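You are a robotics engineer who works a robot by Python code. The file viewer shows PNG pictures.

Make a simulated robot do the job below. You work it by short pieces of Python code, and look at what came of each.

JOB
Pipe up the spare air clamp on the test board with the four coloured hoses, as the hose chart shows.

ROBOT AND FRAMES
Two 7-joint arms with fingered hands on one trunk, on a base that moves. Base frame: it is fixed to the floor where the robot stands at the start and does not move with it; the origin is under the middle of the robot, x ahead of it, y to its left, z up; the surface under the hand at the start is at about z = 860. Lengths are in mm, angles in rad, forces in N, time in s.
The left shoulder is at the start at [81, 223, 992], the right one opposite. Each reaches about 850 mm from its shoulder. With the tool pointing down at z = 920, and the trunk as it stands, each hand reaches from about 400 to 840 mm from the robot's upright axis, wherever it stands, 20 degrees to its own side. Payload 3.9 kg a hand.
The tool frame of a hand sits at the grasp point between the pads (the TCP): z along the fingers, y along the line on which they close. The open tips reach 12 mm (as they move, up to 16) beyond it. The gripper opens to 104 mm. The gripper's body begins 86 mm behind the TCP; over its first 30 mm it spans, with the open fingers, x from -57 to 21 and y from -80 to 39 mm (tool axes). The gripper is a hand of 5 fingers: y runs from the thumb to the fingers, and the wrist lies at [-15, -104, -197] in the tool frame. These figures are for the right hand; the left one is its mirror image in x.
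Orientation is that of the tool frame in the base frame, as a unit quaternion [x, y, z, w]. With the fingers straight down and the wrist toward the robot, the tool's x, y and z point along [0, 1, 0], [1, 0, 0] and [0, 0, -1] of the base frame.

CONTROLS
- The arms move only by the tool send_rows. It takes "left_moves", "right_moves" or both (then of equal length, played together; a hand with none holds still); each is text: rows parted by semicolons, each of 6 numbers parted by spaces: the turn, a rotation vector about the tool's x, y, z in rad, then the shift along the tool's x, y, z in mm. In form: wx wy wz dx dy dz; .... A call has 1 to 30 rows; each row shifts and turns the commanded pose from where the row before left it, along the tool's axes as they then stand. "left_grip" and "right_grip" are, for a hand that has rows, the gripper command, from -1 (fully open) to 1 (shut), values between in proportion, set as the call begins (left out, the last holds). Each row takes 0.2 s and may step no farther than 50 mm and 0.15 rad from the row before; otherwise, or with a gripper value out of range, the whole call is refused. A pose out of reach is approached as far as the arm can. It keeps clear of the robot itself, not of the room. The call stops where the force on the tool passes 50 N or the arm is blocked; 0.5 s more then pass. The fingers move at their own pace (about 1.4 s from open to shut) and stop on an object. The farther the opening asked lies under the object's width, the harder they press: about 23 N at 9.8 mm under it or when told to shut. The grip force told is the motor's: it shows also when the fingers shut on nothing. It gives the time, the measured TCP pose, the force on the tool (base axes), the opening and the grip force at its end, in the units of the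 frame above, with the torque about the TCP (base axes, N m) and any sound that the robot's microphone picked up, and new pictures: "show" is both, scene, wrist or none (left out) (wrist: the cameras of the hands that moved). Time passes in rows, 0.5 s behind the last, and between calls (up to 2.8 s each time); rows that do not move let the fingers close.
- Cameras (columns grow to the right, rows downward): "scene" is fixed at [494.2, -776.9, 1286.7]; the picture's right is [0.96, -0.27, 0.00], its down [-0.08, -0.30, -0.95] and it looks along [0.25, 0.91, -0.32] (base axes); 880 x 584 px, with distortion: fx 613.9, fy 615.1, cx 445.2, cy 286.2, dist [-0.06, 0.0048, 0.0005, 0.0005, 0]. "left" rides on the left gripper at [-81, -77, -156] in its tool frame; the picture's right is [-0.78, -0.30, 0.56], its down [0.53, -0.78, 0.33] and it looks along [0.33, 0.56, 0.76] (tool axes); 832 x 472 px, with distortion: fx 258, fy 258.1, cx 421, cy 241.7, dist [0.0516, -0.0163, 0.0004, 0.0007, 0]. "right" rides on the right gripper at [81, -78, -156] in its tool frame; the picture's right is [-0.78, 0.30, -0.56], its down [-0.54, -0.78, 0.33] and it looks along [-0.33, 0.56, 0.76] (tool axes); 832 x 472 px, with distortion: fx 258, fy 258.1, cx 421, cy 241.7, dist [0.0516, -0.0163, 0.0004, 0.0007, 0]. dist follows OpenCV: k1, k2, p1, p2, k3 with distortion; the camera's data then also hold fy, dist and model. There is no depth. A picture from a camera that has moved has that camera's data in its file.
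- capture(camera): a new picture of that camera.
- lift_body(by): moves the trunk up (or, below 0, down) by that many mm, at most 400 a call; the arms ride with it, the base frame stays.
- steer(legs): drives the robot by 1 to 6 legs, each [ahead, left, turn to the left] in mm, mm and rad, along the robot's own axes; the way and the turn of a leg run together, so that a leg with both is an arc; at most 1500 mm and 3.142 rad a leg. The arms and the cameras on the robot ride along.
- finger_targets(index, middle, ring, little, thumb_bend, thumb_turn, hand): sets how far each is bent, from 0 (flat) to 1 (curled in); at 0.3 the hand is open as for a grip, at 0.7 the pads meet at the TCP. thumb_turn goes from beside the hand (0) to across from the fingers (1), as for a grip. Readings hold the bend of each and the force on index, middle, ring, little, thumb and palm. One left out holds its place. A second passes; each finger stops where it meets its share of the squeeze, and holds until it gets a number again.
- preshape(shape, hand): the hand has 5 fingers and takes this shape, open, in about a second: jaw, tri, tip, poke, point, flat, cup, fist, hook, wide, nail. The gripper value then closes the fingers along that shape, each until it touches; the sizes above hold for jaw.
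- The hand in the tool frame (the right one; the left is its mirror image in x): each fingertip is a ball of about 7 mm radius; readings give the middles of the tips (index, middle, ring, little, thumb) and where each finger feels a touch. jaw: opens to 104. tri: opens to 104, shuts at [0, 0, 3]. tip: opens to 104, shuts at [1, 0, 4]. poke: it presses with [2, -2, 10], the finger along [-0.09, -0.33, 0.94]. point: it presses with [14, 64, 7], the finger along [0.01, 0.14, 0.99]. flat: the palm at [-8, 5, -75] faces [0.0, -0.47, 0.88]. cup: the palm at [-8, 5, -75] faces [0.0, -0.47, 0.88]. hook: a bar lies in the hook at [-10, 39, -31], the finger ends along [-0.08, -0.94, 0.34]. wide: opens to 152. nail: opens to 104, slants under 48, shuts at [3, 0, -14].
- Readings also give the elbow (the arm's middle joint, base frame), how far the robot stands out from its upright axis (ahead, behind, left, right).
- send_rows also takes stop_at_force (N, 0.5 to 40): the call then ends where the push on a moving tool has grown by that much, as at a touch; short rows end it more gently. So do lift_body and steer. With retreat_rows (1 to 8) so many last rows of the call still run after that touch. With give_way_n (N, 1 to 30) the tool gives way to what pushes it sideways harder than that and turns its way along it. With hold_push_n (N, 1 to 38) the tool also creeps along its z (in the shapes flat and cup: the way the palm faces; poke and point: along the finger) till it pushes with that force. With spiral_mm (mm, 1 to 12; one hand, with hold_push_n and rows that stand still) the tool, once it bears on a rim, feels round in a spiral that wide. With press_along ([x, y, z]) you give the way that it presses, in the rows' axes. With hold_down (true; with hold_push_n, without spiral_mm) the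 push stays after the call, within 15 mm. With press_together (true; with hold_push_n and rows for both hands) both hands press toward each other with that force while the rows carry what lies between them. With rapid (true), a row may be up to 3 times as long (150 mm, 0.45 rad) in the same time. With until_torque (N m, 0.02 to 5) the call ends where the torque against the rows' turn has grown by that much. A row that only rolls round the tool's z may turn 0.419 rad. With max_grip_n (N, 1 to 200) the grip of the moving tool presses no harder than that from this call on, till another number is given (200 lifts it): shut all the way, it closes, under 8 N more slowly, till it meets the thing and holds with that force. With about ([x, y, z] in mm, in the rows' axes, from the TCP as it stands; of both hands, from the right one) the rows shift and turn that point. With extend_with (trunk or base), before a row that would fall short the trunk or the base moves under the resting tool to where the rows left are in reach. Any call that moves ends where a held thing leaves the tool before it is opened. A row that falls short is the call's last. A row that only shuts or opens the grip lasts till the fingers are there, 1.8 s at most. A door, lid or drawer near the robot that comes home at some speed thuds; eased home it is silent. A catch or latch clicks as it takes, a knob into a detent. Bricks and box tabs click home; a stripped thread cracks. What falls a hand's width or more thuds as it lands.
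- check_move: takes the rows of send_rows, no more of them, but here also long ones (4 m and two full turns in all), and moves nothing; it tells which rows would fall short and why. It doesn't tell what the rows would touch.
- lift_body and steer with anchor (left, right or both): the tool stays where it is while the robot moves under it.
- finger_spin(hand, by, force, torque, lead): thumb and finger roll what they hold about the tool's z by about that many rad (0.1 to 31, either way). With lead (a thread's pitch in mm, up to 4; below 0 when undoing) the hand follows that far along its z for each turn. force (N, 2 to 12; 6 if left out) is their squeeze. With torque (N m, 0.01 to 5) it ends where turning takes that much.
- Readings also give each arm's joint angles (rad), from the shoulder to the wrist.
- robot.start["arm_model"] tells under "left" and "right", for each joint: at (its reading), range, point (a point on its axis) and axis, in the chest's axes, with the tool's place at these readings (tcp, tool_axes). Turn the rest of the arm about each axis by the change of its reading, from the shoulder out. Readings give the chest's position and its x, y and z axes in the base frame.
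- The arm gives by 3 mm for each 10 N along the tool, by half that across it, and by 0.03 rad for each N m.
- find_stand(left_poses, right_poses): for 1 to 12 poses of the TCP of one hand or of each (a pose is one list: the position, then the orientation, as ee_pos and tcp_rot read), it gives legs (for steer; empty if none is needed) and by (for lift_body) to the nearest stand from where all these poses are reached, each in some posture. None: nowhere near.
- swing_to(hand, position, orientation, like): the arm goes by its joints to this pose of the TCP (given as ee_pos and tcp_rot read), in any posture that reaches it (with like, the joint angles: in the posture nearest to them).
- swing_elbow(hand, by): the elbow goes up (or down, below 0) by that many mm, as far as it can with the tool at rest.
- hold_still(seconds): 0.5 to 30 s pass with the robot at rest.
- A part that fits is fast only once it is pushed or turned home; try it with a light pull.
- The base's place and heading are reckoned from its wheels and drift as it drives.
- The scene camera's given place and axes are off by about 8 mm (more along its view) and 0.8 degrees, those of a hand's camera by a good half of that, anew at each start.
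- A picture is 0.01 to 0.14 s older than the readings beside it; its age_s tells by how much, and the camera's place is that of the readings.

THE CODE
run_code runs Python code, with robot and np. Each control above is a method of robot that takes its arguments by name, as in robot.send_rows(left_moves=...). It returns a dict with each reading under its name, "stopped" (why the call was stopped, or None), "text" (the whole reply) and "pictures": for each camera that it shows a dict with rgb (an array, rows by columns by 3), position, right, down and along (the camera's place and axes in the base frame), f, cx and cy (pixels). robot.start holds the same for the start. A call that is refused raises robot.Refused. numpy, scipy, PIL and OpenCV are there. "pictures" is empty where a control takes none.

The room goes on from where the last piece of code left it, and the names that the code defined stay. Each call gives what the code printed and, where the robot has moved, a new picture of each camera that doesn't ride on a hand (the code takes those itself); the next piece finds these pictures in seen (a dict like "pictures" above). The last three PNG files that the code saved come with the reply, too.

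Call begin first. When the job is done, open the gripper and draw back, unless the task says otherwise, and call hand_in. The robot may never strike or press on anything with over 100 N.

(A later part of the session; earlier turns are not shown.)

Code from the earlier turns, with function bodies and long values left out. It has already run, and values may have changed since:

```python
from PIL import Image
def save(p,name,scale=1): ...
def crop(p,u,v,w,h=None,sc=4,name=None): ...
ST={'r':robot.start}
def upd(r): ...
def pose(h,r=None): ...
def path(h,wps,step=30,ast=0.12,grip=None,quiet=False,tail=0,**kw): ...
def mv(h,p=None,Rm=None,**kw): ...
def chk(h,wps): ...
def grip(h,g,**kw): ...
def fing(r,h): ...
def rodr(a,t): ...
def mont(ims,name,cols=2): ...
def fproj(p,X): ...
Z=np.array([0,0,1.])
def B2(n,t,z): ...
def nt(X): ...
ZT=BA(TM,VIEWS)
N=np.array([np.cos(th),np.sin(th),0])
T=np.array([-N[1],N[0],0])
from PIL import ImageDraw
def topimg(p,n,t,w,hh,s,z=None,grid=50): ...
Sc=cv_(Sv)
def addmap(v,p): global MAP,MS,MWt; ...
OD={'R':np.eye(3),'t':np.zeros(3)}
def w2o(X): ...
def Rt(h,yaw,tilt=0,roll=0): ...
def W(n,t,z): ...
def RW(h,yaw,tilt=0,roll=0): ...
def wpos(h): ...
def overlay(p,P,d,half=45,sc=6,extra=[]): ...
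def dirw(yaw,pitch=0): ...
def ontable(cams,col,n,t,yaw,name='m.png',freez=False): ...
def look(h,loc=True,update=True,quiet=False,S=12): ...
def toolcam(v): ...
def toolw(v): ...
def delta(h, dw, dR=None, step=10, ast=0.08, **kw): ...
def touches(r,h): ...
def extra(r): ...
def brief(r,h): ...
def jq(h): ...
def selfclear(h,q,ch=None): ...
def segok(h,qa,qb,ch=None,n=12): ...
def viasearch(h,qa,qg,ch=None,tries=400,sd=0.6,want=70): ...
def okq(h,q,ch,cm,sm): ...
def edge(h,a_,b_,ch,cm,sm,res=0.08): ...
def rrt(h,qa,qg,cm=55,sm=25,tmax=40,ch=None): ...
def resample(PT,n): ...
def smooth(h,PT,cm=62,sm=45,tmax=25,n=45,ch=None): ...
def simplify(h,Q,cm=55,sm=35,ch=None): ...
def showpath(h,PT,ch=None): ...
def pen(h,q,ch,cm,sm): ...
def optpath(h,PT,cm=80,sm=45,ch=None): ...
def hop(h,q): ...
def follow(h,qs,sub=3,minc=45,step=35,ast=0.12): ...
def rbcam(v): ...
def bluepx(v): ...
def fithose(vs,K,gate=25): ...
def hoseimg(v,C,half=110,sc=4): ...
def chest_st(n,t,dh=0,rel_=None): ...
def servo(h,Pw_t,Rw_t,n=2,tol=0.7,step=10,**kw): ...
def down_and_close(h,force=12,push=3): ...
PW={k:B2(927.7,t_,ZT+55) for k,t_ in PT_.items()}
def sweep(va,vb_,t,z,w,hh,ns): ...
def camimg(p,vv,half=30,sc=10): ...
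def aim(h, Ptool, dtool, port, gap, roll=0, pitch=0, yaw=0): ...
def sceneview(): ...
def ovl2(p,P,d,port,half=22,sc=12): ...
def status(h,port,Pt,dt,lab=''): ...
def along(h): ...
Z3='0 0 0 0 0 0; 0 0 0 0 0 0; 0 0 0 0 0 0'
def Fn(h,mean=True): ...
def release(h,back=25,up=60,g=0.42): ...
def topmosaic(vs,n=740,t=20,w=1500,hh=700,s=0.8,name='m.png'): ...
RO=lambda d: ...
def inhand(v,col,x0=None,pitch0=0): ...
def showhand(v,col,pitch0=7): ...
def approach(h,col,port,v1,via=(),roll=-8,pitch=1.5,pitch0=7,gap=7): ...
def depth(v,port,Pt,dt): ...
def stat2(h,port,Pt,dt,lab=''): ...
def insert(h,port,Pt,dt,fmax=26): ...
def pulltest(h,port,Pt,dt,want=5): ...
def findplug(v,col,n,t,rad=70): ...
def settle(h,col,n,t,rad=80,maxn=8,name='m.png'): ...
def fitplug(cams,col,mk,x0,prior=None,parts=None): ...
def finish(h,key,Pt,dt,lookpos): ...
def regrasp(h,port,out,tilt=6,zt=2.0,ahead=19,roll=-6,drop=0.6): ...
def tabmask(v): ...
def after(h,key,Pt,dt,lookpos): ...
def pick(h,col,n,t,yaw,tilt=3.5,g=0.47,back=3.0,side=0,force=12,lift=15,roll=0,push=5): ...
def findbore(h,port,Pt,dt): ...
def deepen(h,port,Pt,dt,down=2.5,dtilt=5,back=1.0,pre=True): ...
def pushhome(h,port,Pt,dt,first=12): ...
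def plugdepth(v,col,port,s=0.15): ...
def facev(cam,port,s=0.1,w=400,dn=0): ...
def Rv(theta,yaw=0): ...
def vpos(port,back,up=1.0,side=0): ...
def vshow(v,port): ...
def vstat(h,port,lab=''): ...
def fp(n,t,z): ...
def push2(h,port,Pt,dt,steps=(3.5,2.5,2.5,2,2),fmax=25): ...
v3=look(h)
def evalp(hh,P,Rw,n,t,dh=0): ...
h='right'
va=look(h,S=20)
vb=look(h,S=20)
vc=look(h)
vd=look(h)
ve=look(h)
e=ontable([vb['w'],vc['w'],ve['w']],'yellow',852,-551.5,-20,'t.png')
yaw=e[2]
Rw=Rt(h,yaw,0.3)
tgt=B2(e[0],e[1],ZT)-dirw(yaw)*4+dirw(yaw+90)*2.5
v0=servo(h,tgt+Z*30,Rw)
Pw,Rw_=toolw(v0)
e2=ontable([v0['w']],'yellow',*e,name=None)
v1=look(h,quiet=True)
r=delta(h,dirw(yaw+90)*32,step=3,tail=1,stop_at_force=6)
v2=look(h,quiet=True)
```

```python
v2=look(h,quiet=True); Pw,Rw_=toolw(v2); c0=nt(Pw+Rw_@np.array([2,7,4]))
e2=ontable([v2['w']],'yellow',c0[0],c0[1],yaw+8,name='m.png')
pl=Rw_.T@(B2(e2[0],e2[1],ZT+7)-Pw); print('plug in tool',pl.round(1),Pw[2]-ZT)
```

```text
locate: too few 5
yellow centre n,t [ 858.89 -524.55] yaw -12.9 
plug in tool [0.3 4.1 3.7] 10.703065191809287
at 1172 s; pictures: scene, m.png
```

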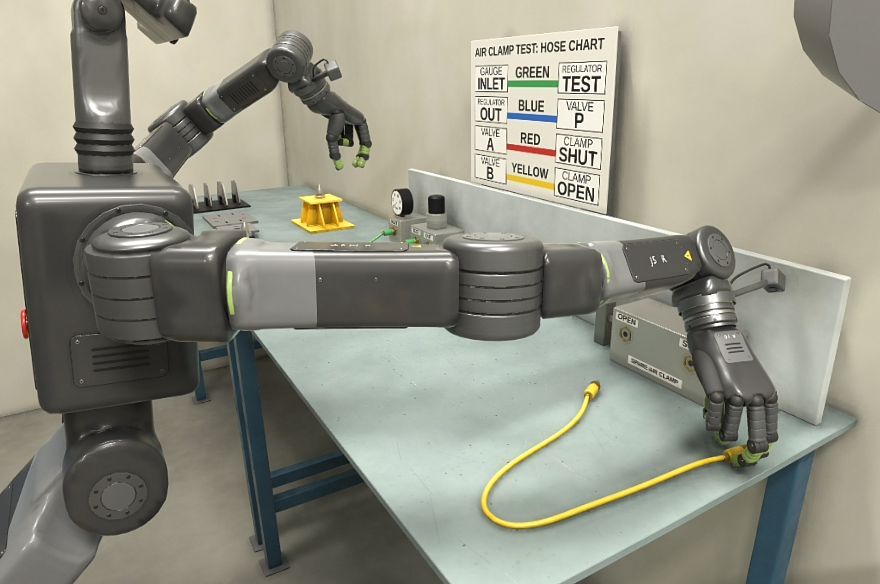

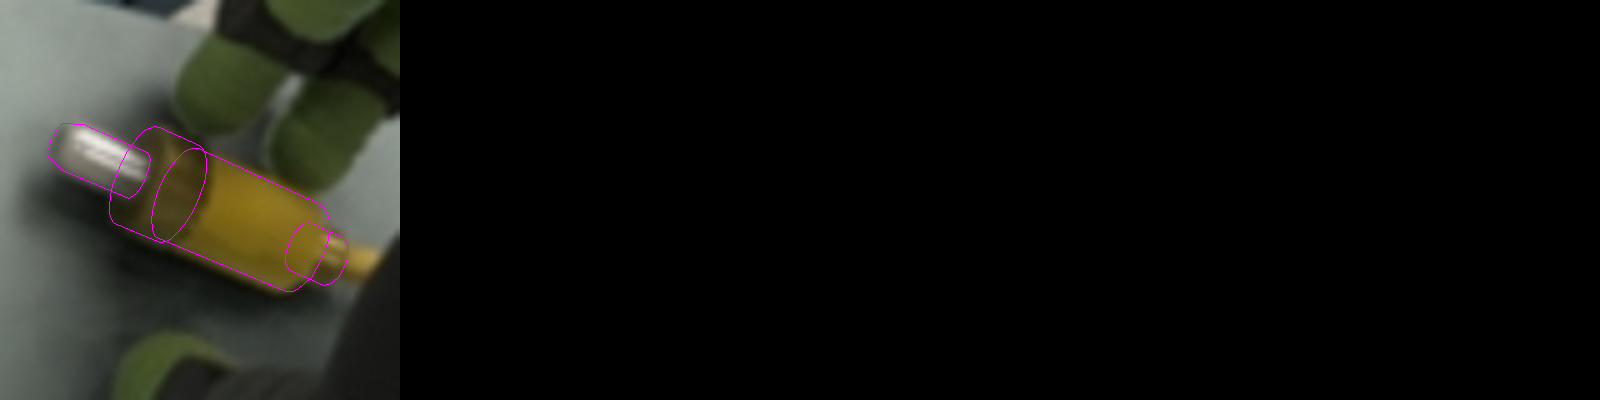

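```python
r=delta(h,-dirw(-15)*5.0-dirw(75)*2,rodr(Z,np.radians(4)),step=2,tail=1,quiet=True); v2=look(h,quiet=True); Pw,Rw_=toolw(v2)
e2=ontable([v2['w']],'yellow',*e2,name=None); pl=Rw_.T@(B2(e2[0],e2[1],ZT+7)-Pw); print('plug in tool',pl.round(1),Pw[2]-ZT)
def tipov(v,cx):
    c=toolcam(v); im=crop(v,cx,280,80,80,5); im=im if isinstance(im,Image.Image) else Image.fromarray(im); d=ImageDraw.Draw(im)
    for q in v['tips'][[0,1,4]]:
        u,w=fproj(c,np.array(q)); rr=7*258/((q-c['position'])@c['along'])*5; x=(u-(cx-40)+0.5)*5; y=(w-240+0.5)*5; d.ellipse([x-rr,y-rr,x+rr,y+rr],outline=(255,0,255))
    return im
vl=look('left',loc=False)
mont([tipov(v2,407),tipov(vl,425)],'m.png',3)
```

```text
locate: too few 3
yellow centre n,t [ 858.16 -524.95] yaw -13.5 
plug in tool [3.5 1.9 4.5] 11.503433206118075
at 1174 s; pictures: scene, m.png
```

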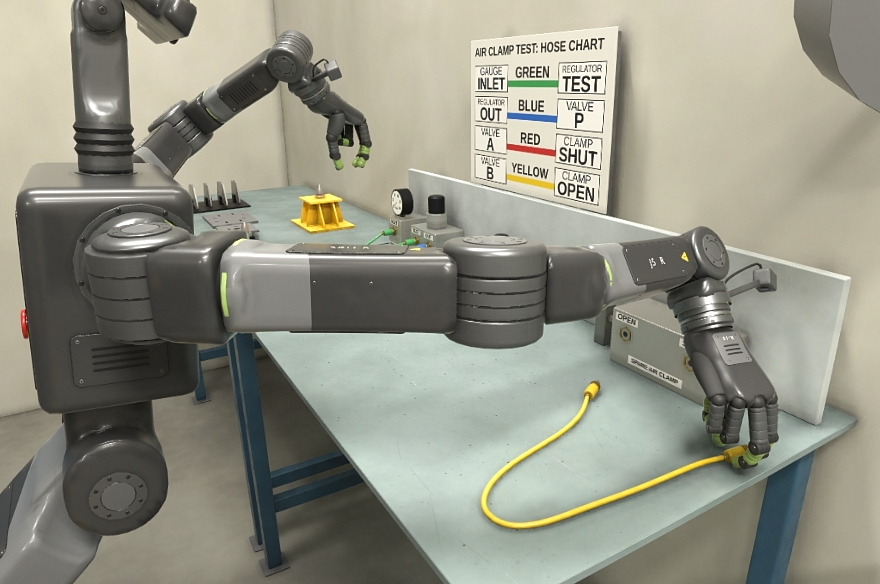

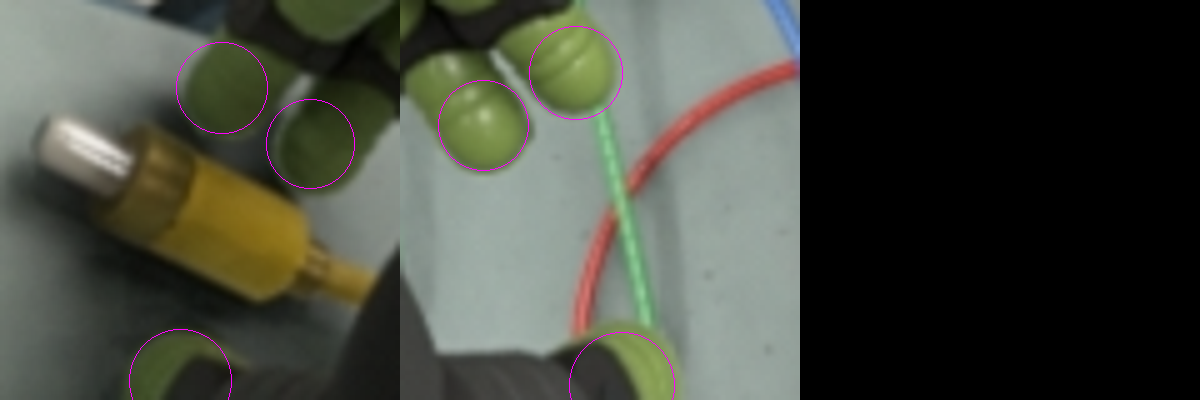

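```python
r=delta(h,-dirw(-15)*1.2-dirw(75)*1.0,step=2,quiet=True)
r=upd(robot.send_rows(**{h+'_moves':Z3},hold_push_n=4)); print('  down ff',r[h+'_finger forces'],wpos(h))
r=grip(h,1.0,max_grip_n=10,hold_push_n=4); r=upd(robot.send_rows(**{h+'_moves':Z3})); fing(r,h); touches(r,h)
r=delta(h,Z*12+T*25-N*10,step=4,tail=2); fing(r,h); touches(r,h); v1=look(h,quiet=True)
mont([showhand(v1,'yellow',0.3),crop(v1,407,280,80,80,5)],'m.png',3)
port=PW['OPEN']
via=[(W(850,-440,ZT+45),RW(h,-8,1)),(W(858,-340,ZT+62),RW(h,-2,2,6))]
c=chk(h,via+[(W(910,-278,ZT+54),RW(h,0,2,8))])
```

```text
down ff [0.6, 0.7, 0.0, 0.1, 2.4, 0.0] [ 852.05 -522.56  872.2 ]
  tips [[8.0, 9.2, 4.7], [-8.3, 11.1, 3.9], [-25.1, -7.4, -63.4], [-35.9, -8.0, -67.8], [-0.1, -15.0, 4.4]] bend [0.68, 0.67, 1.0, 1.0, 0.68, 1.0] ff [5.1, 5.3, 0.0, 0.0, 14.9, 0.0] w 6.3
   right_touch [[7.4, 4.7, 3.8], [-8.8, 5.8, 3.7], None, None, [1.4, -11.9, 7.1]]
right t 1179.4 w-pos [ 842.5 -497.2  881.3] F(ntz) [-0.4 -0.2 -0.9] w 7.2 gf 10.2 
  tips [[8.5, 9.8, 3.8], [-8.3, 11.1, 3.9], [-25.2, -3.5, -65.9], [-36.9, -5.0, -70.8], [0.9, -14.1, 3.5]] bend [0.68, 0.67, 1.0, 1.0, 0.66, 1.0] ff [5.5, 6.0, 0.0, 0.0, 11.3, 0.0] w 7.2
   right_touch [[8.3, 5.2, 3.6], [-8.0, 5.9, 3.9], None, None, [0.2, -9.4, 3.0]]
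  inhand ahead 18.6 y -2.6 z 3.1 yaw -3.7 pitch 1.3 tip [31.53 -4.62  3.84]
every row is in reach
right fingertips at the last pose, as now bent (base frame): [[965.0, -15.0, 911.0], [950.0, -21.0, 911.0], [930.0, -21.0, 981.0], [918.0, -24.0, 986.0], [951.0, 5.0, 915.0]]
at 1180 s; pictures: scene, m.png
```

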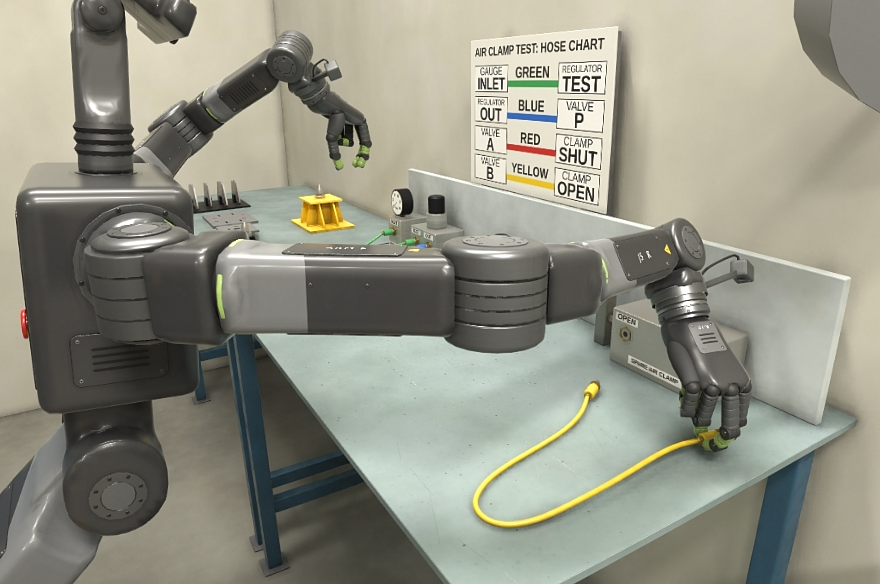

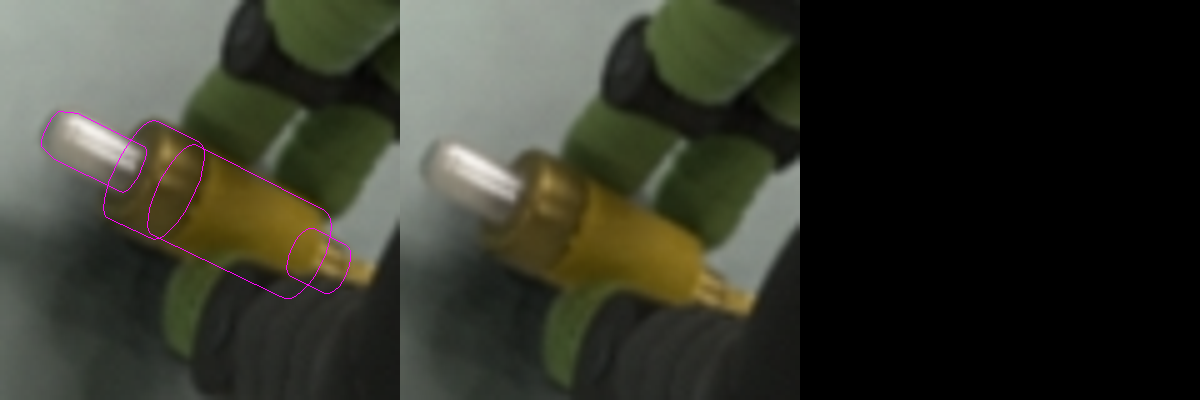

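```python
r=mv(h,W(845,-420,ZT+35),RW(h,-10,1),step=12,tail=2); s1=sceneview(); touches(r,h)
r=mv(h,W(850,-360,ZT+50),RW(h,-5,1,4),step=12,tail=2); s2=sceneview(); touches(r,h); v=look(h,quiet=True); save(v,'l.png')
mont([topimg(s1,720,-330,500,500,1.0,z=ZT+3),topimg(s2,720,-330,500,500,1.0,z=ZT+3)],'m.png',2)
```

```text
right t 1181.5 w-pos [ 843.6 -417.5  898.8] F(ntz) [-0.3  0.1  0.2] w 6.9 gf 9.7 
   right_touch [[9.6, 5.4, 4.0], [-7.6, 6.0, 3.8], None, None, [0.6, -8.7, 3.8]]
right t 1183.7 w-pos [ 850.9 -362.1  910.2] F(ntz) [-0.5 -0.4 -0.4] w 6.9 gf 9.9 
   right_touch [[8.8, 5.3, 3.9], [-7.5, 6.3, 4.1], None, None, [0.2, -9.0, 4.0]]
at 1184 s; pictures: scene, l.png, m.png
```

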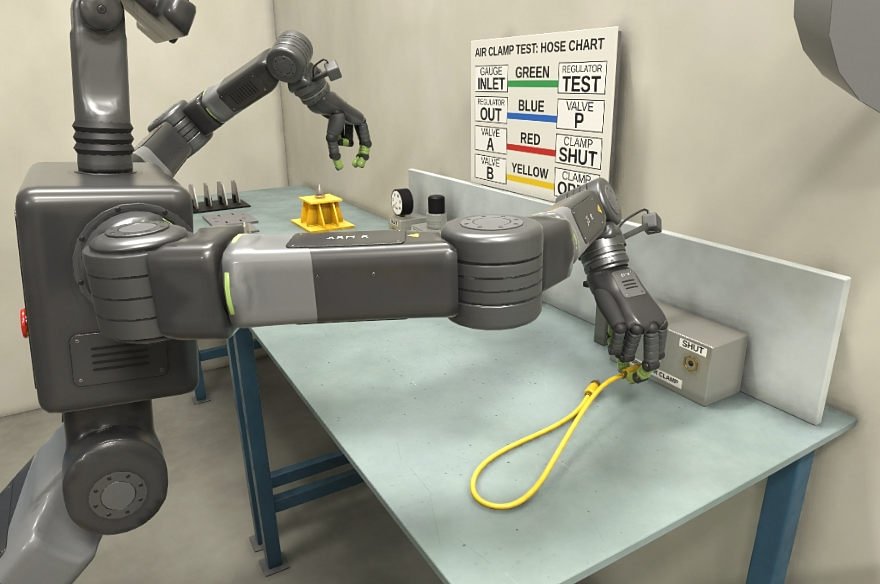

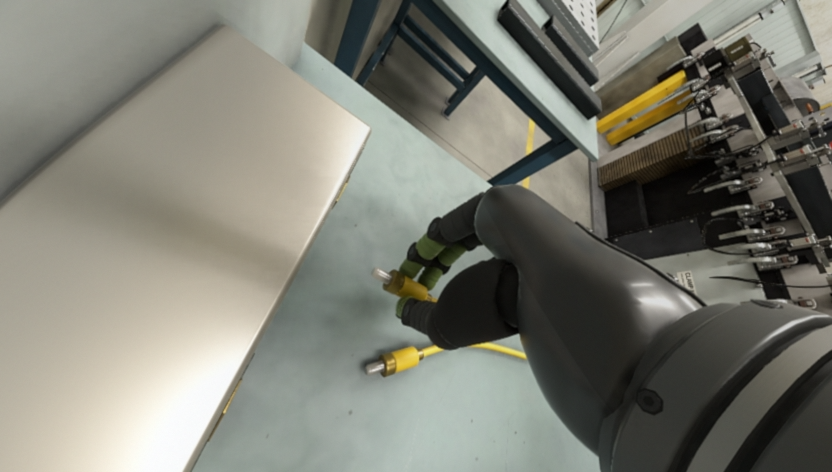

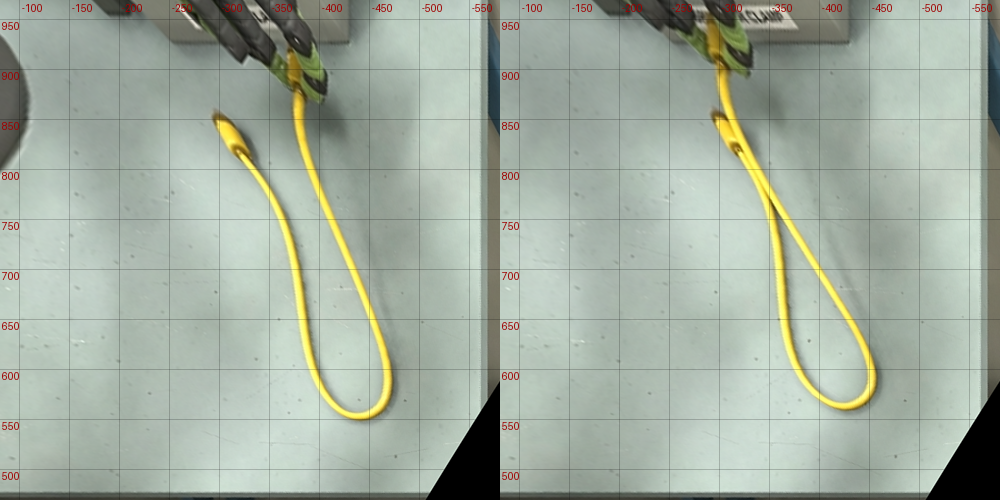

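```python
wp=[(W(828,-368,ZT+30),RW(h,5,0.3)),(W(822,-362,ZT+12.5),RW(h,12,0.3)),(W(818,-310,ZT+12.5),RW(h,20,0.3)),(W(795,-250,ZT+12.5),RW(h,30,0.3)),(W(765,-195,ZT+12.5),RW(h,38,0.3))]
c=chk(h,wp)
r=path(h,wp[:2],step=8,stop_at_force=4); r=path(h,wp[2:],step=10,tail=1); touches(r,h); v=look(h,quiet=True); s2=sceneview()
mont([topimg(s2,720,-280,500,500,1.0,z=ZT+3),crop(v,407,300,160,160,3)],'m.png',2)
```

```text
every row is in reach
right fingertips at the last pose, as now bent (base frame): [[806.0, 32.0, 873.0], [796.0, 16.0, 873.0], [774.0, 11.0, 943.0], [766.0, 2.0, 947.0], [781.0, 38.0, 873.0]]
right t 1186.3 w-pos [ 822.2 -363.2  876.9] F(ntz) [ 0.7  0.3 -0.6] w 6.9 gf 9.7 
right t 1190.9 w-pos [ 765.8 -192.7  875. ] F(ntz) [-0.3 -0.2  0. ] w 6.3 gf 10.4 
   right_touch [[9.5, 4.9, 4.0], [-7.6, 6.5, 4.5], None, None, [0.6, -9.2, 4.1]]
at 1191 s; pictures: scene, m.png
```

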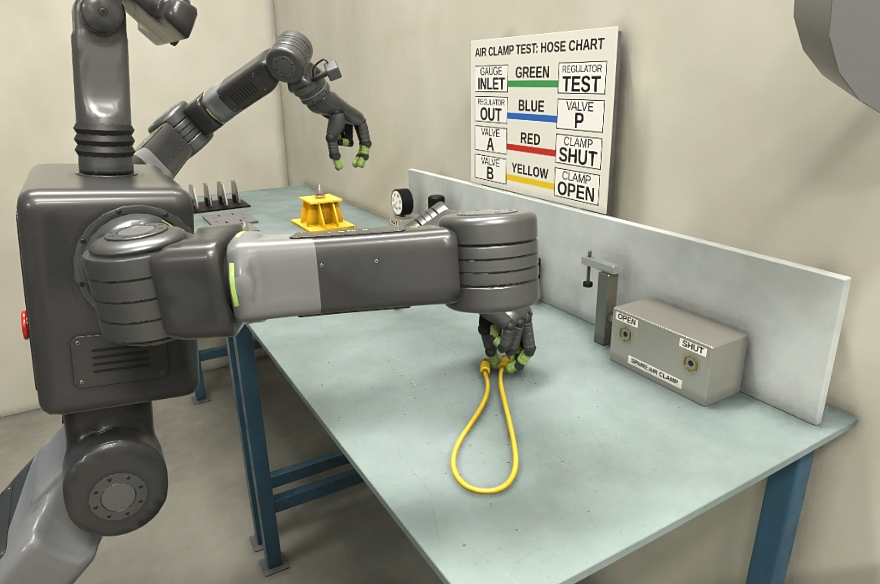

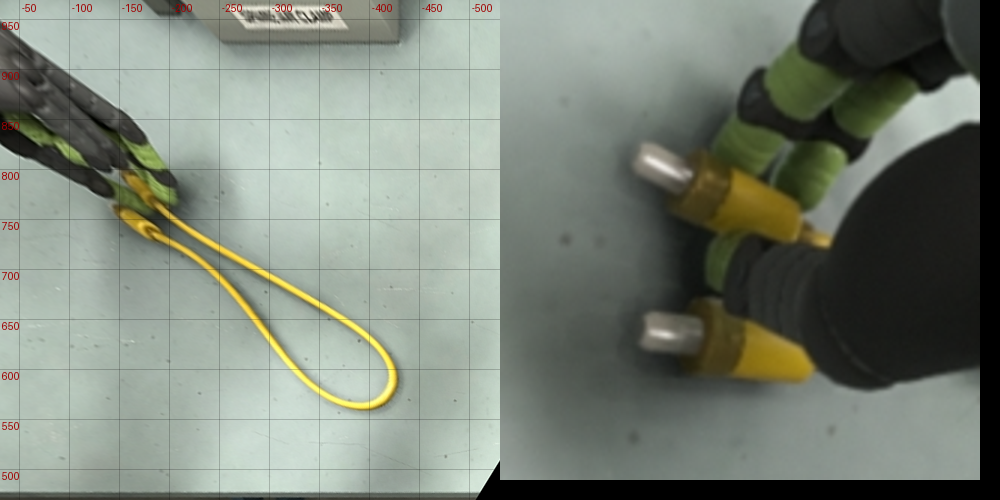

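```python
v1=v; im0=showhand(v1,'yellow',0.3)
via=[(W(780,-215,ZT+35),RW(h,32,0.5)),(W(830,-262,ZT+62),RW(h,10,2,5))]
res=approach(h,'yellow',port,v1,via=via,pitch0=0.3,pitch=2.0,roll=-8)
if res: Pt,dt=res
touches(ST['r'],h); print(Fn(h)); v=look(h); save(v,'l.png')
```

```text
inhand ahead 18.7 y -2.6 z 3.0 yaw -3.8 pitch 1.5 tip [31.61 -4.69  3.87]
right t 1194.4 w-pos [ 865.8 -281.6  922. ] F(ntz) [-0.3 -0.6 -0.4] w 5.6 gf 7.4 
  inhand ahead 18.9 y -3.1 z 2.8 yaw -4.5 pitch 2.3 tip [31.75 -5.61  4.04]
   right_touch [[8.6, 4.1, 4.0], [-6.8, 6.5, 4.3], None, None, [0.4, -8.9, 3.6]]
servo err ntz [-0.5 -0.  -0.7]
[ 1.81  0.38 -1.76  0.99  1.32 -1.79  2.22] cam [ 959. -234. 1088.]
  inhand ahead 19.1 y -3.0 z 2.8 yaw -3.7 pitch 2.1 tip [32.01 -5.06  3.98]
   right_touch [[9.4, 5.3, 3.5], [-6.8, 6.1, 3.6], None, None, [0.0, -9.1, 4.2]]
[-0.42  0.28 -0.04]
locate n 11 shift [-0.03  0.09] yaw deg 0.00 noise [-0.    0.   -0.55  0.22 -0.02  0.  ] res px 0.12
at 1201 s; pictures: scene, m.png, l.png
```

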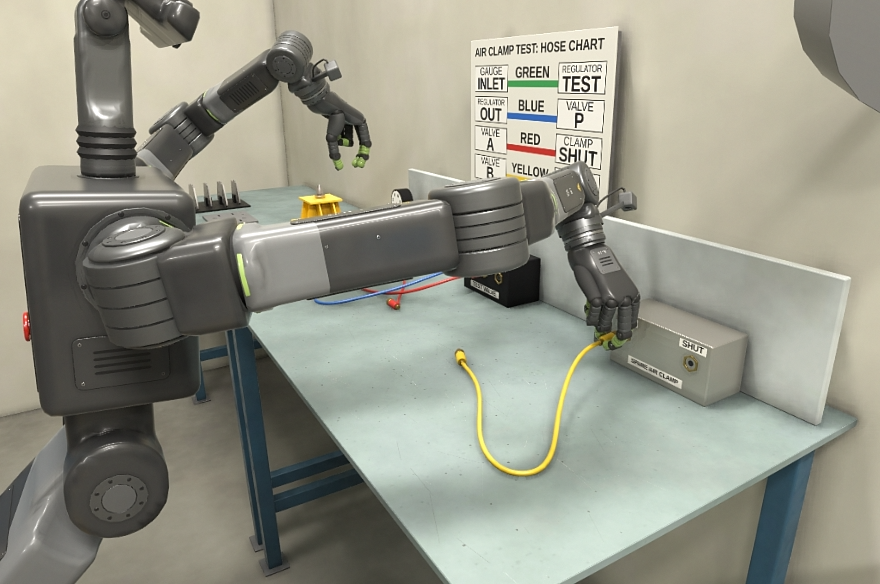

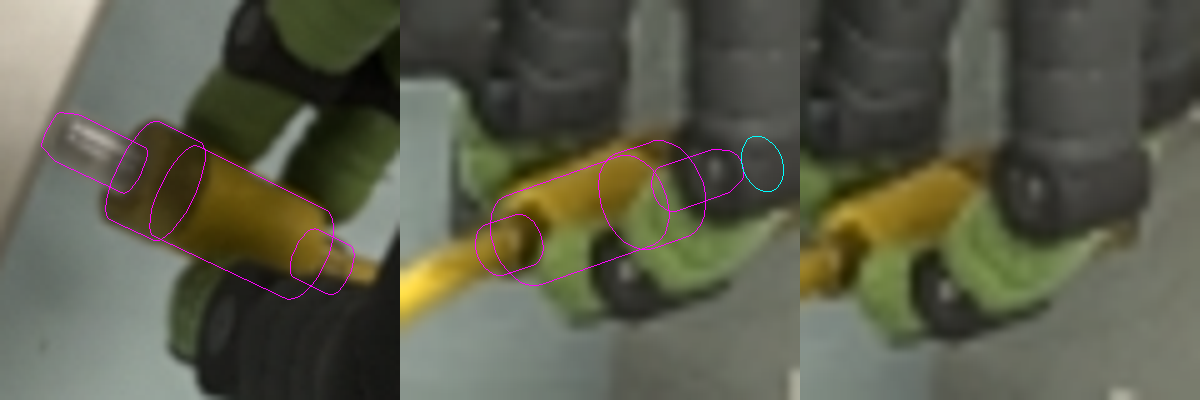

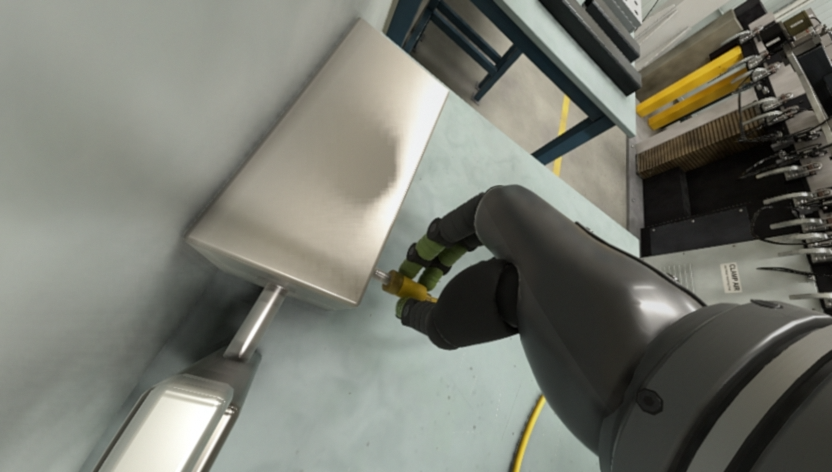

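```python
mont([facev(va['w'],PW['OPEN']),facev(va['w'],PW['SHUT']),facev(v3['w'],PW['B']),facev(s1,PW['OPEN']),facev(s1,PW['SHUT'])],'m.png',5)
```

```text
at 1201 s; pictures: m.png
```

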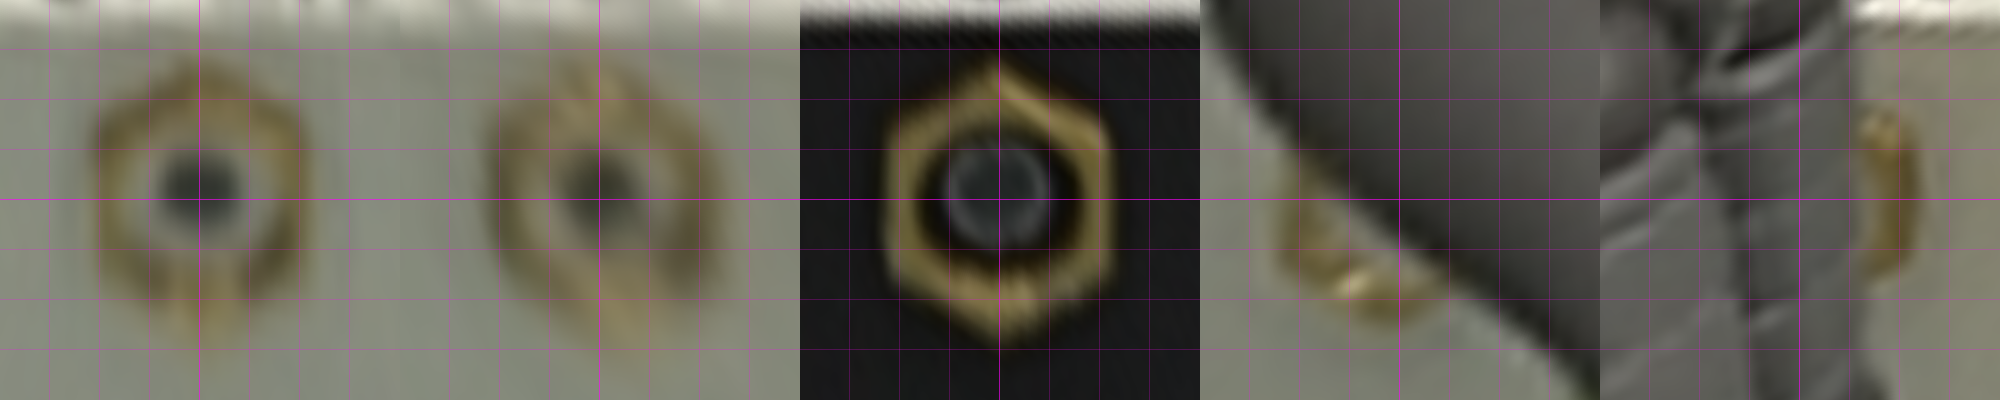

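```python
def findbore(h,port,Pt,dt,L=17):
    cx=425 if h=='left' else 407
    r=delta(h,N*L,step=1.5,stop_at_force=4,quiet=True); v=stat2(h,port,Pt,dt,'touch')
    if depth(v,port,Pt,dt)<5.5:
        r=upd(robot.send_rows(**{h+'_moves':Z3},hold_push_n=9,spiral_mm=3.5,press_along=along(h),max_grip_n=14)); print(extra(r)); v=stat2(h,port,Pt,dt,'spiral')
    r=ST['r']; fing(r,h); touches(r,h)
    mont([crop(v,cx,280,80,80,5),crop(sceneview(),*fproj(Sc,port-N*15),50,50,8)],'m.png',3)
    return v
v=findbore(h,port,Pt,dt)
```

```text
right t 1202.7 w-pos [ 893.2 -282.   920.7] F(ntz) [-0.9 -0.7 -0.6] w 5.6 gf 9.5 ["stopped in row 8 (right hand): the force on the tool changed by as much as was asked; the commanded pose now lies on the row's line, as far along as the tool got"]
touch tip-port [-0.6  0.5  0.5] F [-2.1 -0.4 -0.9] T [0.0, -0.03, 0.01] ff [4.7, 6.3, 10.5, 0.1] camn 966 
['the right tool went since the first touch: [6.9, 0.4, -2.7]', 'stopped in row 3 (right hand): it sank and bears again, or is held from two sides; the commanded pose is now the measured one']
spiral tip-port [ 5.9 -1.3 -2.5] F [-5.3  0.   1.2] T [0.0, 0.01, 0.06] ff [6.8, 7.8, 14.8, 0.1] camn 973 
  tips [[8.2, 9.1, 4.4], [-10.4, 10.5, 4.0], [-25.2, -3.5, -65.9], [-36.9, -5.0, -70.8], [-1.3, -14.6, 3.7]] bend [0.68, 0.67, 1.0, 1.0, 0.68, 1.0] ff [6.8, 7.8, 0.1, 0.0, 14.8, 0.1] w 5.9
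   right_touch [[8.7, 4.6, 4.2], [-8.2, 5.9, 4.3], None, None, [0.1, -9.3, 3.9]]
at 1214 s; pictures: scene, m.png
```

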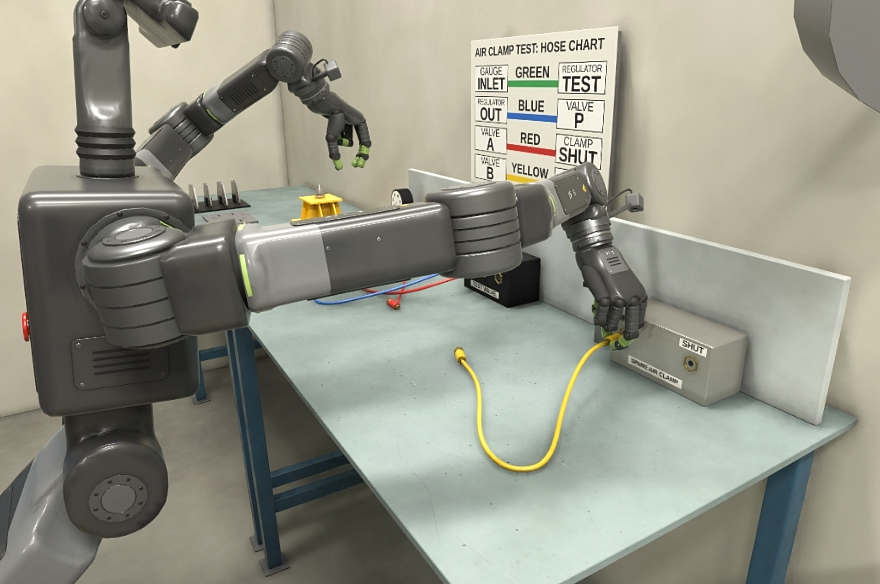

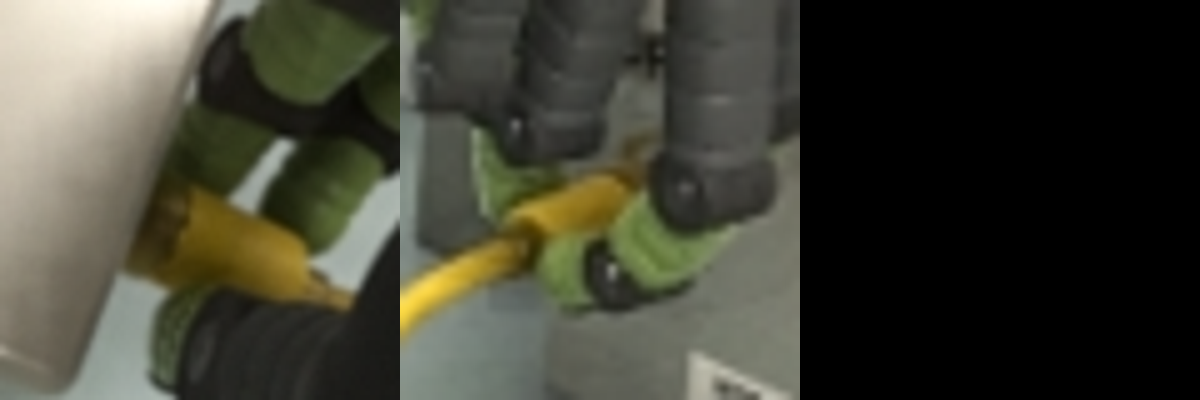

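```python
snap,v=push2(h,port,Pt,dt,steps=(4,2.5,2.5,2.5,2,2))
mont([crop(v,407,280,80,80,5),crop(sceneview(),*fproj(Sc,port-N*15),50,50,8)],'m.png',3)
```

```text
push tip-port [ 6.9 -1.9 -3.1] F [-11.2  -0.6  -0.7] T [-0.03, 0.05, -0.05] ff [12.1, 12.9, 24.1, 0.1] camn 975 
      [[8.8, 5.2, 3.6], [-8.1, 7.8, 3.7], None, None, [-2.3, -9.5, 3.3]]
push tip-port [ 9.8 -2.3 -2. ] F [-11.3  -0.3   1.1] T [-0.05, 0.06, -0.03] ff [13.9, 12.8, 25.0, 0.0] camn 978 
      [[8.3, 4.9, 4.1], [-10.9, 6.6, 4.3], None, None, [-3.3, -8.6, 3.0]]
push tip-port [11.7 -1.7 -2.5] F [-12.7  -0.2   1.1] T [-0.02, 0.02, 0.05] ff [11.9, 13.1, 25.9, 0.0] camn 980 
      [[7.4, 4.9, 3.7], [-14.3, 6.8, 4.2], None, None, [-6.1, -9.6, 2.8]]
push tip-port [13.7 -2.1 -2. ] F [-13.7  -0.7  -0.2] T [0.01, 0.04, -0.09] ff [12.8, 12.5, 24.7, 0.1] camn 983 
      [[6.1, 4.5, 4.0], [-7.9, 7.0, 3.6], None, None, [-6.9, -7.9, 2.0]]
push tip-port [14.1 -2.5 -2.5] F [-16.8  -0.3   0.2] T [-0.01, 0.07, -0.07] ff [16.5, 12.9, 26.1, 0.0] camn 983 
      [[4.6, 5.7, 3.8], [-4.5, 6.6, 4.1], None, None, [-6.7, -9.4, 3.4]]
push tip-port [16.9 -2.3 -2. ] F [-16.1  -0.4   0.2] T [-0.04, 0.02, -0.12] ff [13.1, 12.1, 24.6, 0.0] camn 985 
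      [[8.7, 3.7, 4.3], [-8.3, 6.6, 3.4], None, None, [-9.7, -8.1, 3.0]]
no snap
at 1222 s; pictures: scene, m.png
```

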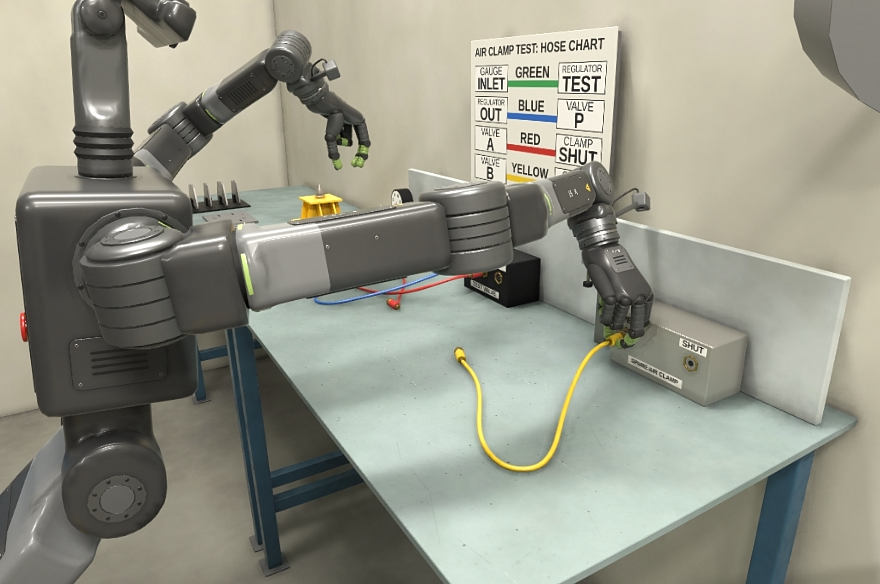

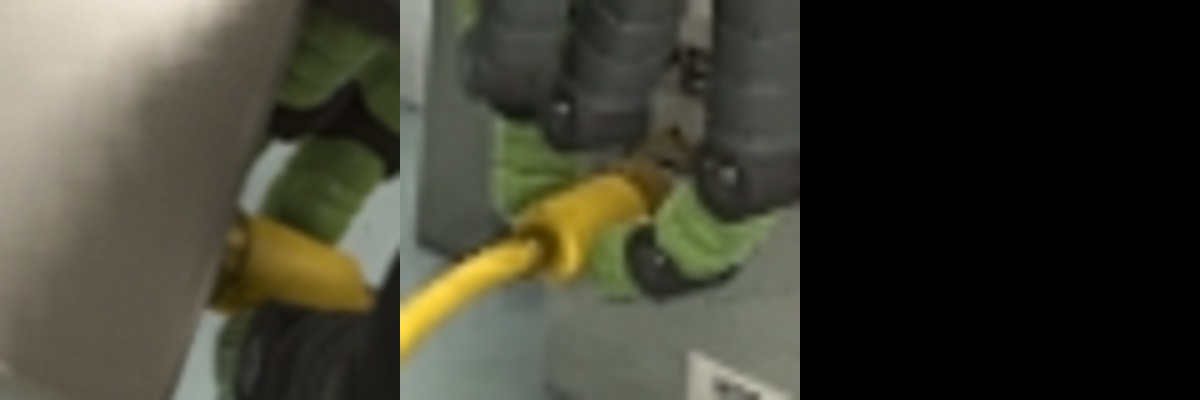

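```python
r=delta(h,-N*4,step=1.5,tail=1,quiet=True); v=stat2(h,port,Pt,dt,'ease')
r=grip(h,0.45); brief(r,h)
p,Rm=pose(h); r=path(h,[(p+OD['R'].T@(-N*12+Z*22),None),(p+OD['R'].T@(-N*55+Z*50),None)],step=6,stop_at_force=8)
v=look(h); s_=sceneview()
mont([plugdepth(v,'yellow',port),overlay(v['w'],port,N,36,6),overlay(s_,port,N,30,7)],'m.png',3)
Rw=Rv(25); c=chk(h,[(w2o(port-N*85+Z*45),OD['R'].T@Rw),(w2o(port-N*45),None)])
```

```text
ease tip-port [15.8 -1.9 -2.2] F [-7.4  0.4  0.7] T [0.0, 0.0, -0.04] ff [12.7, 11.1, 23.7, 0.1] camn 984 
right t 1226.7 w-pos [ 911.  -284.3  918.5] F(ntz) [ 1.2  0.8 -0.1] w 27.3 gf 0.1 
right t 1230.3 w-pos [ 856.2 -284.6  967.5] F(ntz) [ 0.6 -0.2  0.9] w 27.3 gf 0.0 
locate n 24 shift [ 1.01 -0.17] yaw deg 0.03 noise [ 0.   -0.   -0.35  0.01 -0.09  0.  ] res px 0.11
every row is in reach
right fingertips at the last pose, as now bent (base frame): [[946.0, -2.0, 923.0], [951.0, -18.0, 923.0], [907.0, -49.0, 964.0], [906.0, -62.0, 970.0], [909.0, -22.0, 905.0]]
at 1231 s; pictures: scene, m.png
```

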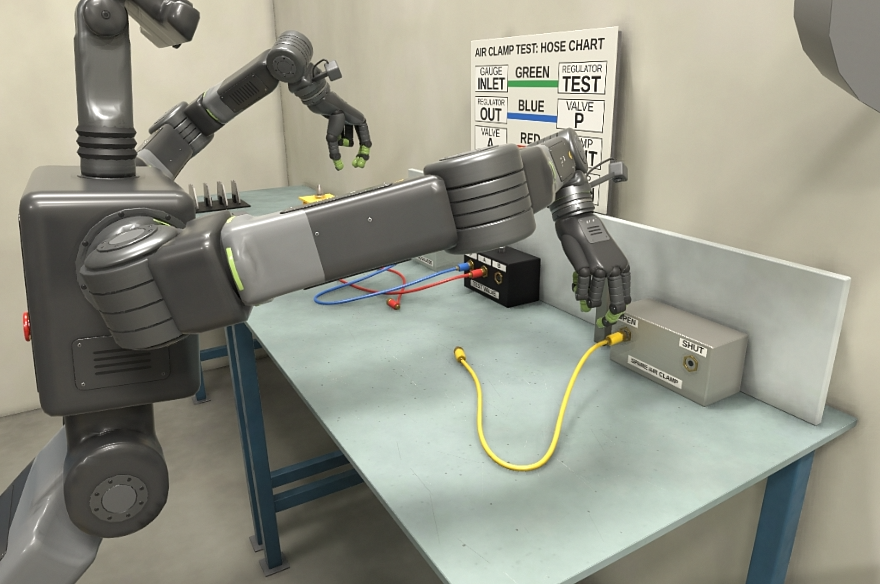

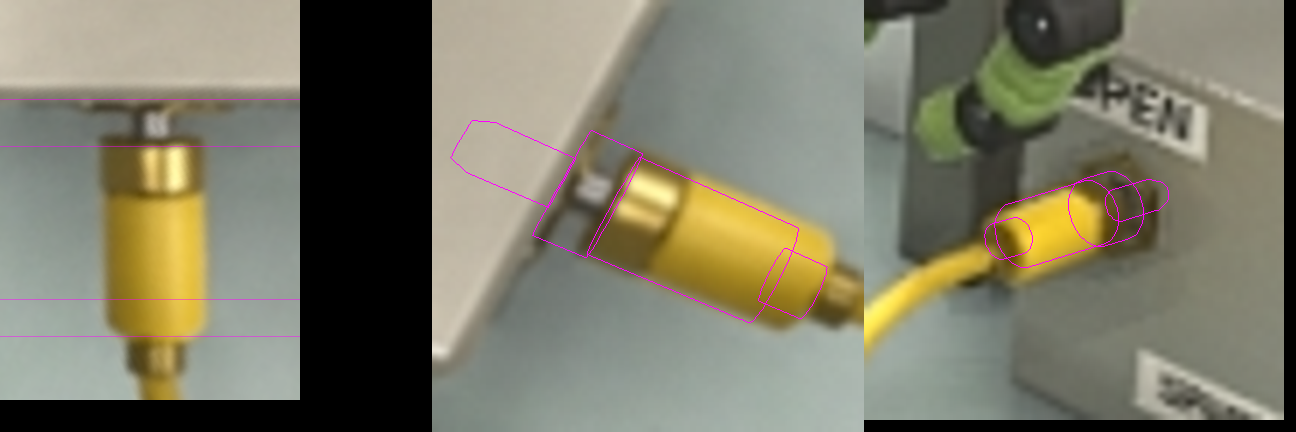

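```python
addmap(v,v['w'])
r=mv(h,w2o(port-N*80+Z*50),OD['R'].T@Rw,grip=0.78,max_grip_n=23,step=15,ast=0.1,tail=1); print(extra(r),jq(h)); fing(r,h)
v=look(h); addmap(v,v['w']); tips=v['tips']; mid=(tips[0]+tips[1])/2
r=mv(h,w2o(vpos(port,57,20,-0.5)),OD['R'].T@Rw,step=8,tail=1,stop_at_force=6)
v=servo(h,vpos(port,57,14,-0.5),Rw,step=4,n=2,tol=0.6); s0=sceneview(); a=vshow(v,port)
r=mv(h,w2o(vpos(port,55,-2.5,-0.5)),step=2,tail=1,stop_at_force=4); v=vstat(h,port,'down'); s_=sceneview(); uv=fproj(Sc,port-N*35)
mont([a,vshow(v,port),crop(s0,*uv,60,60,7),crop(s_,*uv,60,60,7)],'m.png',4)
```

```text
right t 1234.7 w-pos [ 847.2 -279.1  967.1] F(ntz) [ 0.9 -0.9  0.2] w 10.0 gf 0.2 
[] [ 2.    1.   -2.01  1.99  0.55 -0.92  1.47]
  tips [[8.0, 11.3, 4.0], [-9.5, 12.2, 4.8], [-26.0, -7.1, -55.1], [-36.4, -7.1, -61.9], [0.3, -13.7, 3.1]] bend [0.66, 0.66, 0.95, 0.96, 0.66, 1.0] ff [0.1, 0.0, 0.1, 0.1, 0.0, 0.1] w 10.0
locate n 48 shift [1.42 3.65] yaw deg -0.02 noise [ 0.01  0.02  1.84 -0.29 -0.5  -0.  ] res px 0.10
right t 1236.6 w-pos [ 857.8 -279.5  937.6] F(ntz) [-0.3  0.6  0.3] w 10.0 gf 0.1 
servo err ntz [ 0.1 -0.4 -0.4]
  tips-port [[-57.7, 8.7, 14.6], [-56.5, -8.8, 14.2], [-80.7, 0.9, 4.7]]
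right t 1240.3 w-pos [ 861.2 -278.8  914.1] F(ntz) [-0.9  0.7  2. ] w 10.2 gf 0.1 
down tips [[-53.4, 7.0, -0.7], [-52.6, -10.5, -0.6]] F [-1.   0.5  1.4] ff [0.0, 0.1, 0.0] y [11.3 12. ] touch [None, None] 
  tips-port [[-53.4, 7.0, -0.7], [-52.6, -10.5, -0.6], [-76.4, -0.8, -10.5]]
at 1241 s; pictures: scene, m.png
```

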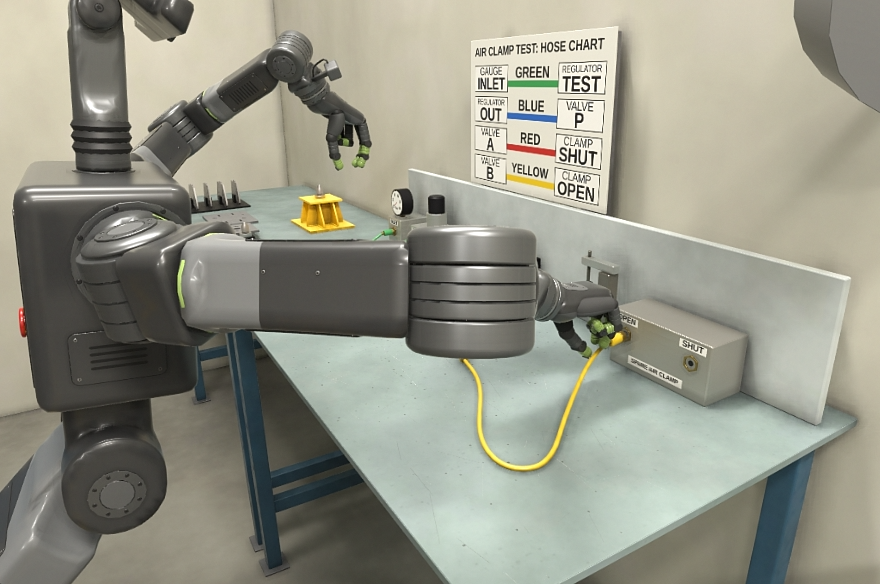

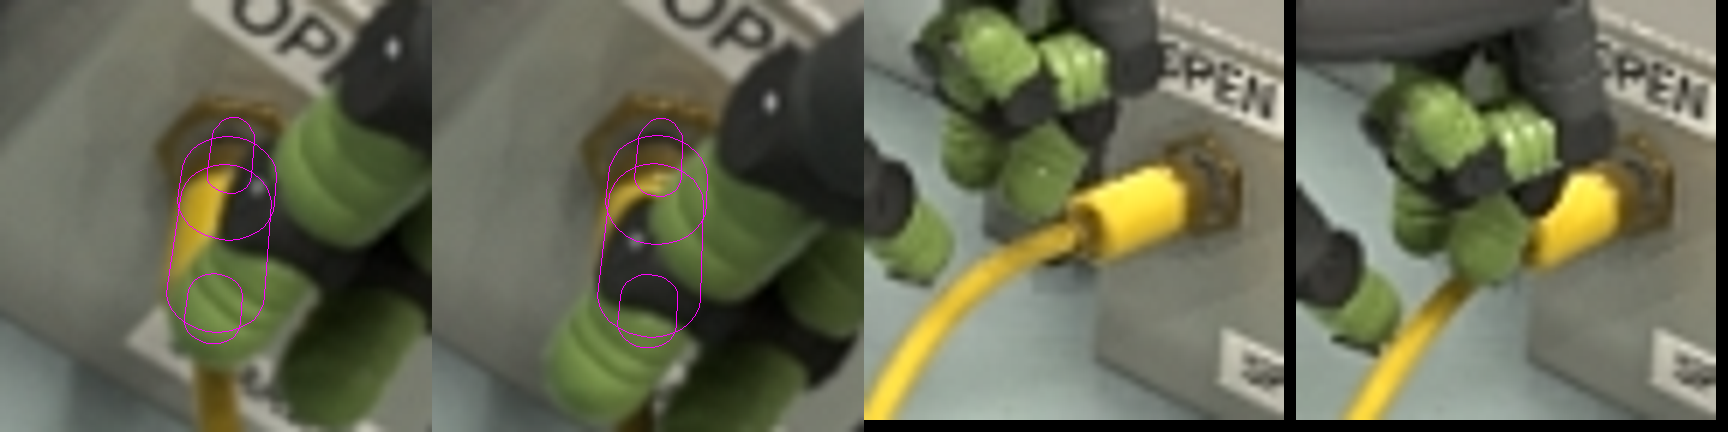

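```python
r=delta(h,-Z*3.2+T*1.2+N*2,step=1.5,quiet=True,tail=1); v=vstat(h,port,'low'); s0=sceneview()
r=delta(h,N*6,step=1.2,stop_at_force=5,quiet=True); print(extra(r)); v=vstat(h,port,'touch'); s_=sceneview()
mont([vshow(v,port),crop(s0,*uv,60,60,7),crop(s_,*uv,60,60,7)],'m.png',4)
```

```text
low tips [[-51.4, 7.7, -3.0], [-50.6, -8.4, -2.2]] F [-2.4 -0.6  1.7] ff [0.0, 0.1, 0.0] y [11.3 12.3] touch [None, None] 
[]
touch tips [[-46.3, 8.0, -3.2], [-45.5, -8.5, -2.9]] F [-3.6 -0.7  1.8] ff [0.1, 0.0, 0.0] y [11.3 12.1] touch [None, None] 
  tips-port [[-46.3, 8.0, -3.2], [-45.5, -8.5, -2.9], [-68.7, -0.5, -12.4]]
at 1247 s; pictures: scene, m.png
```

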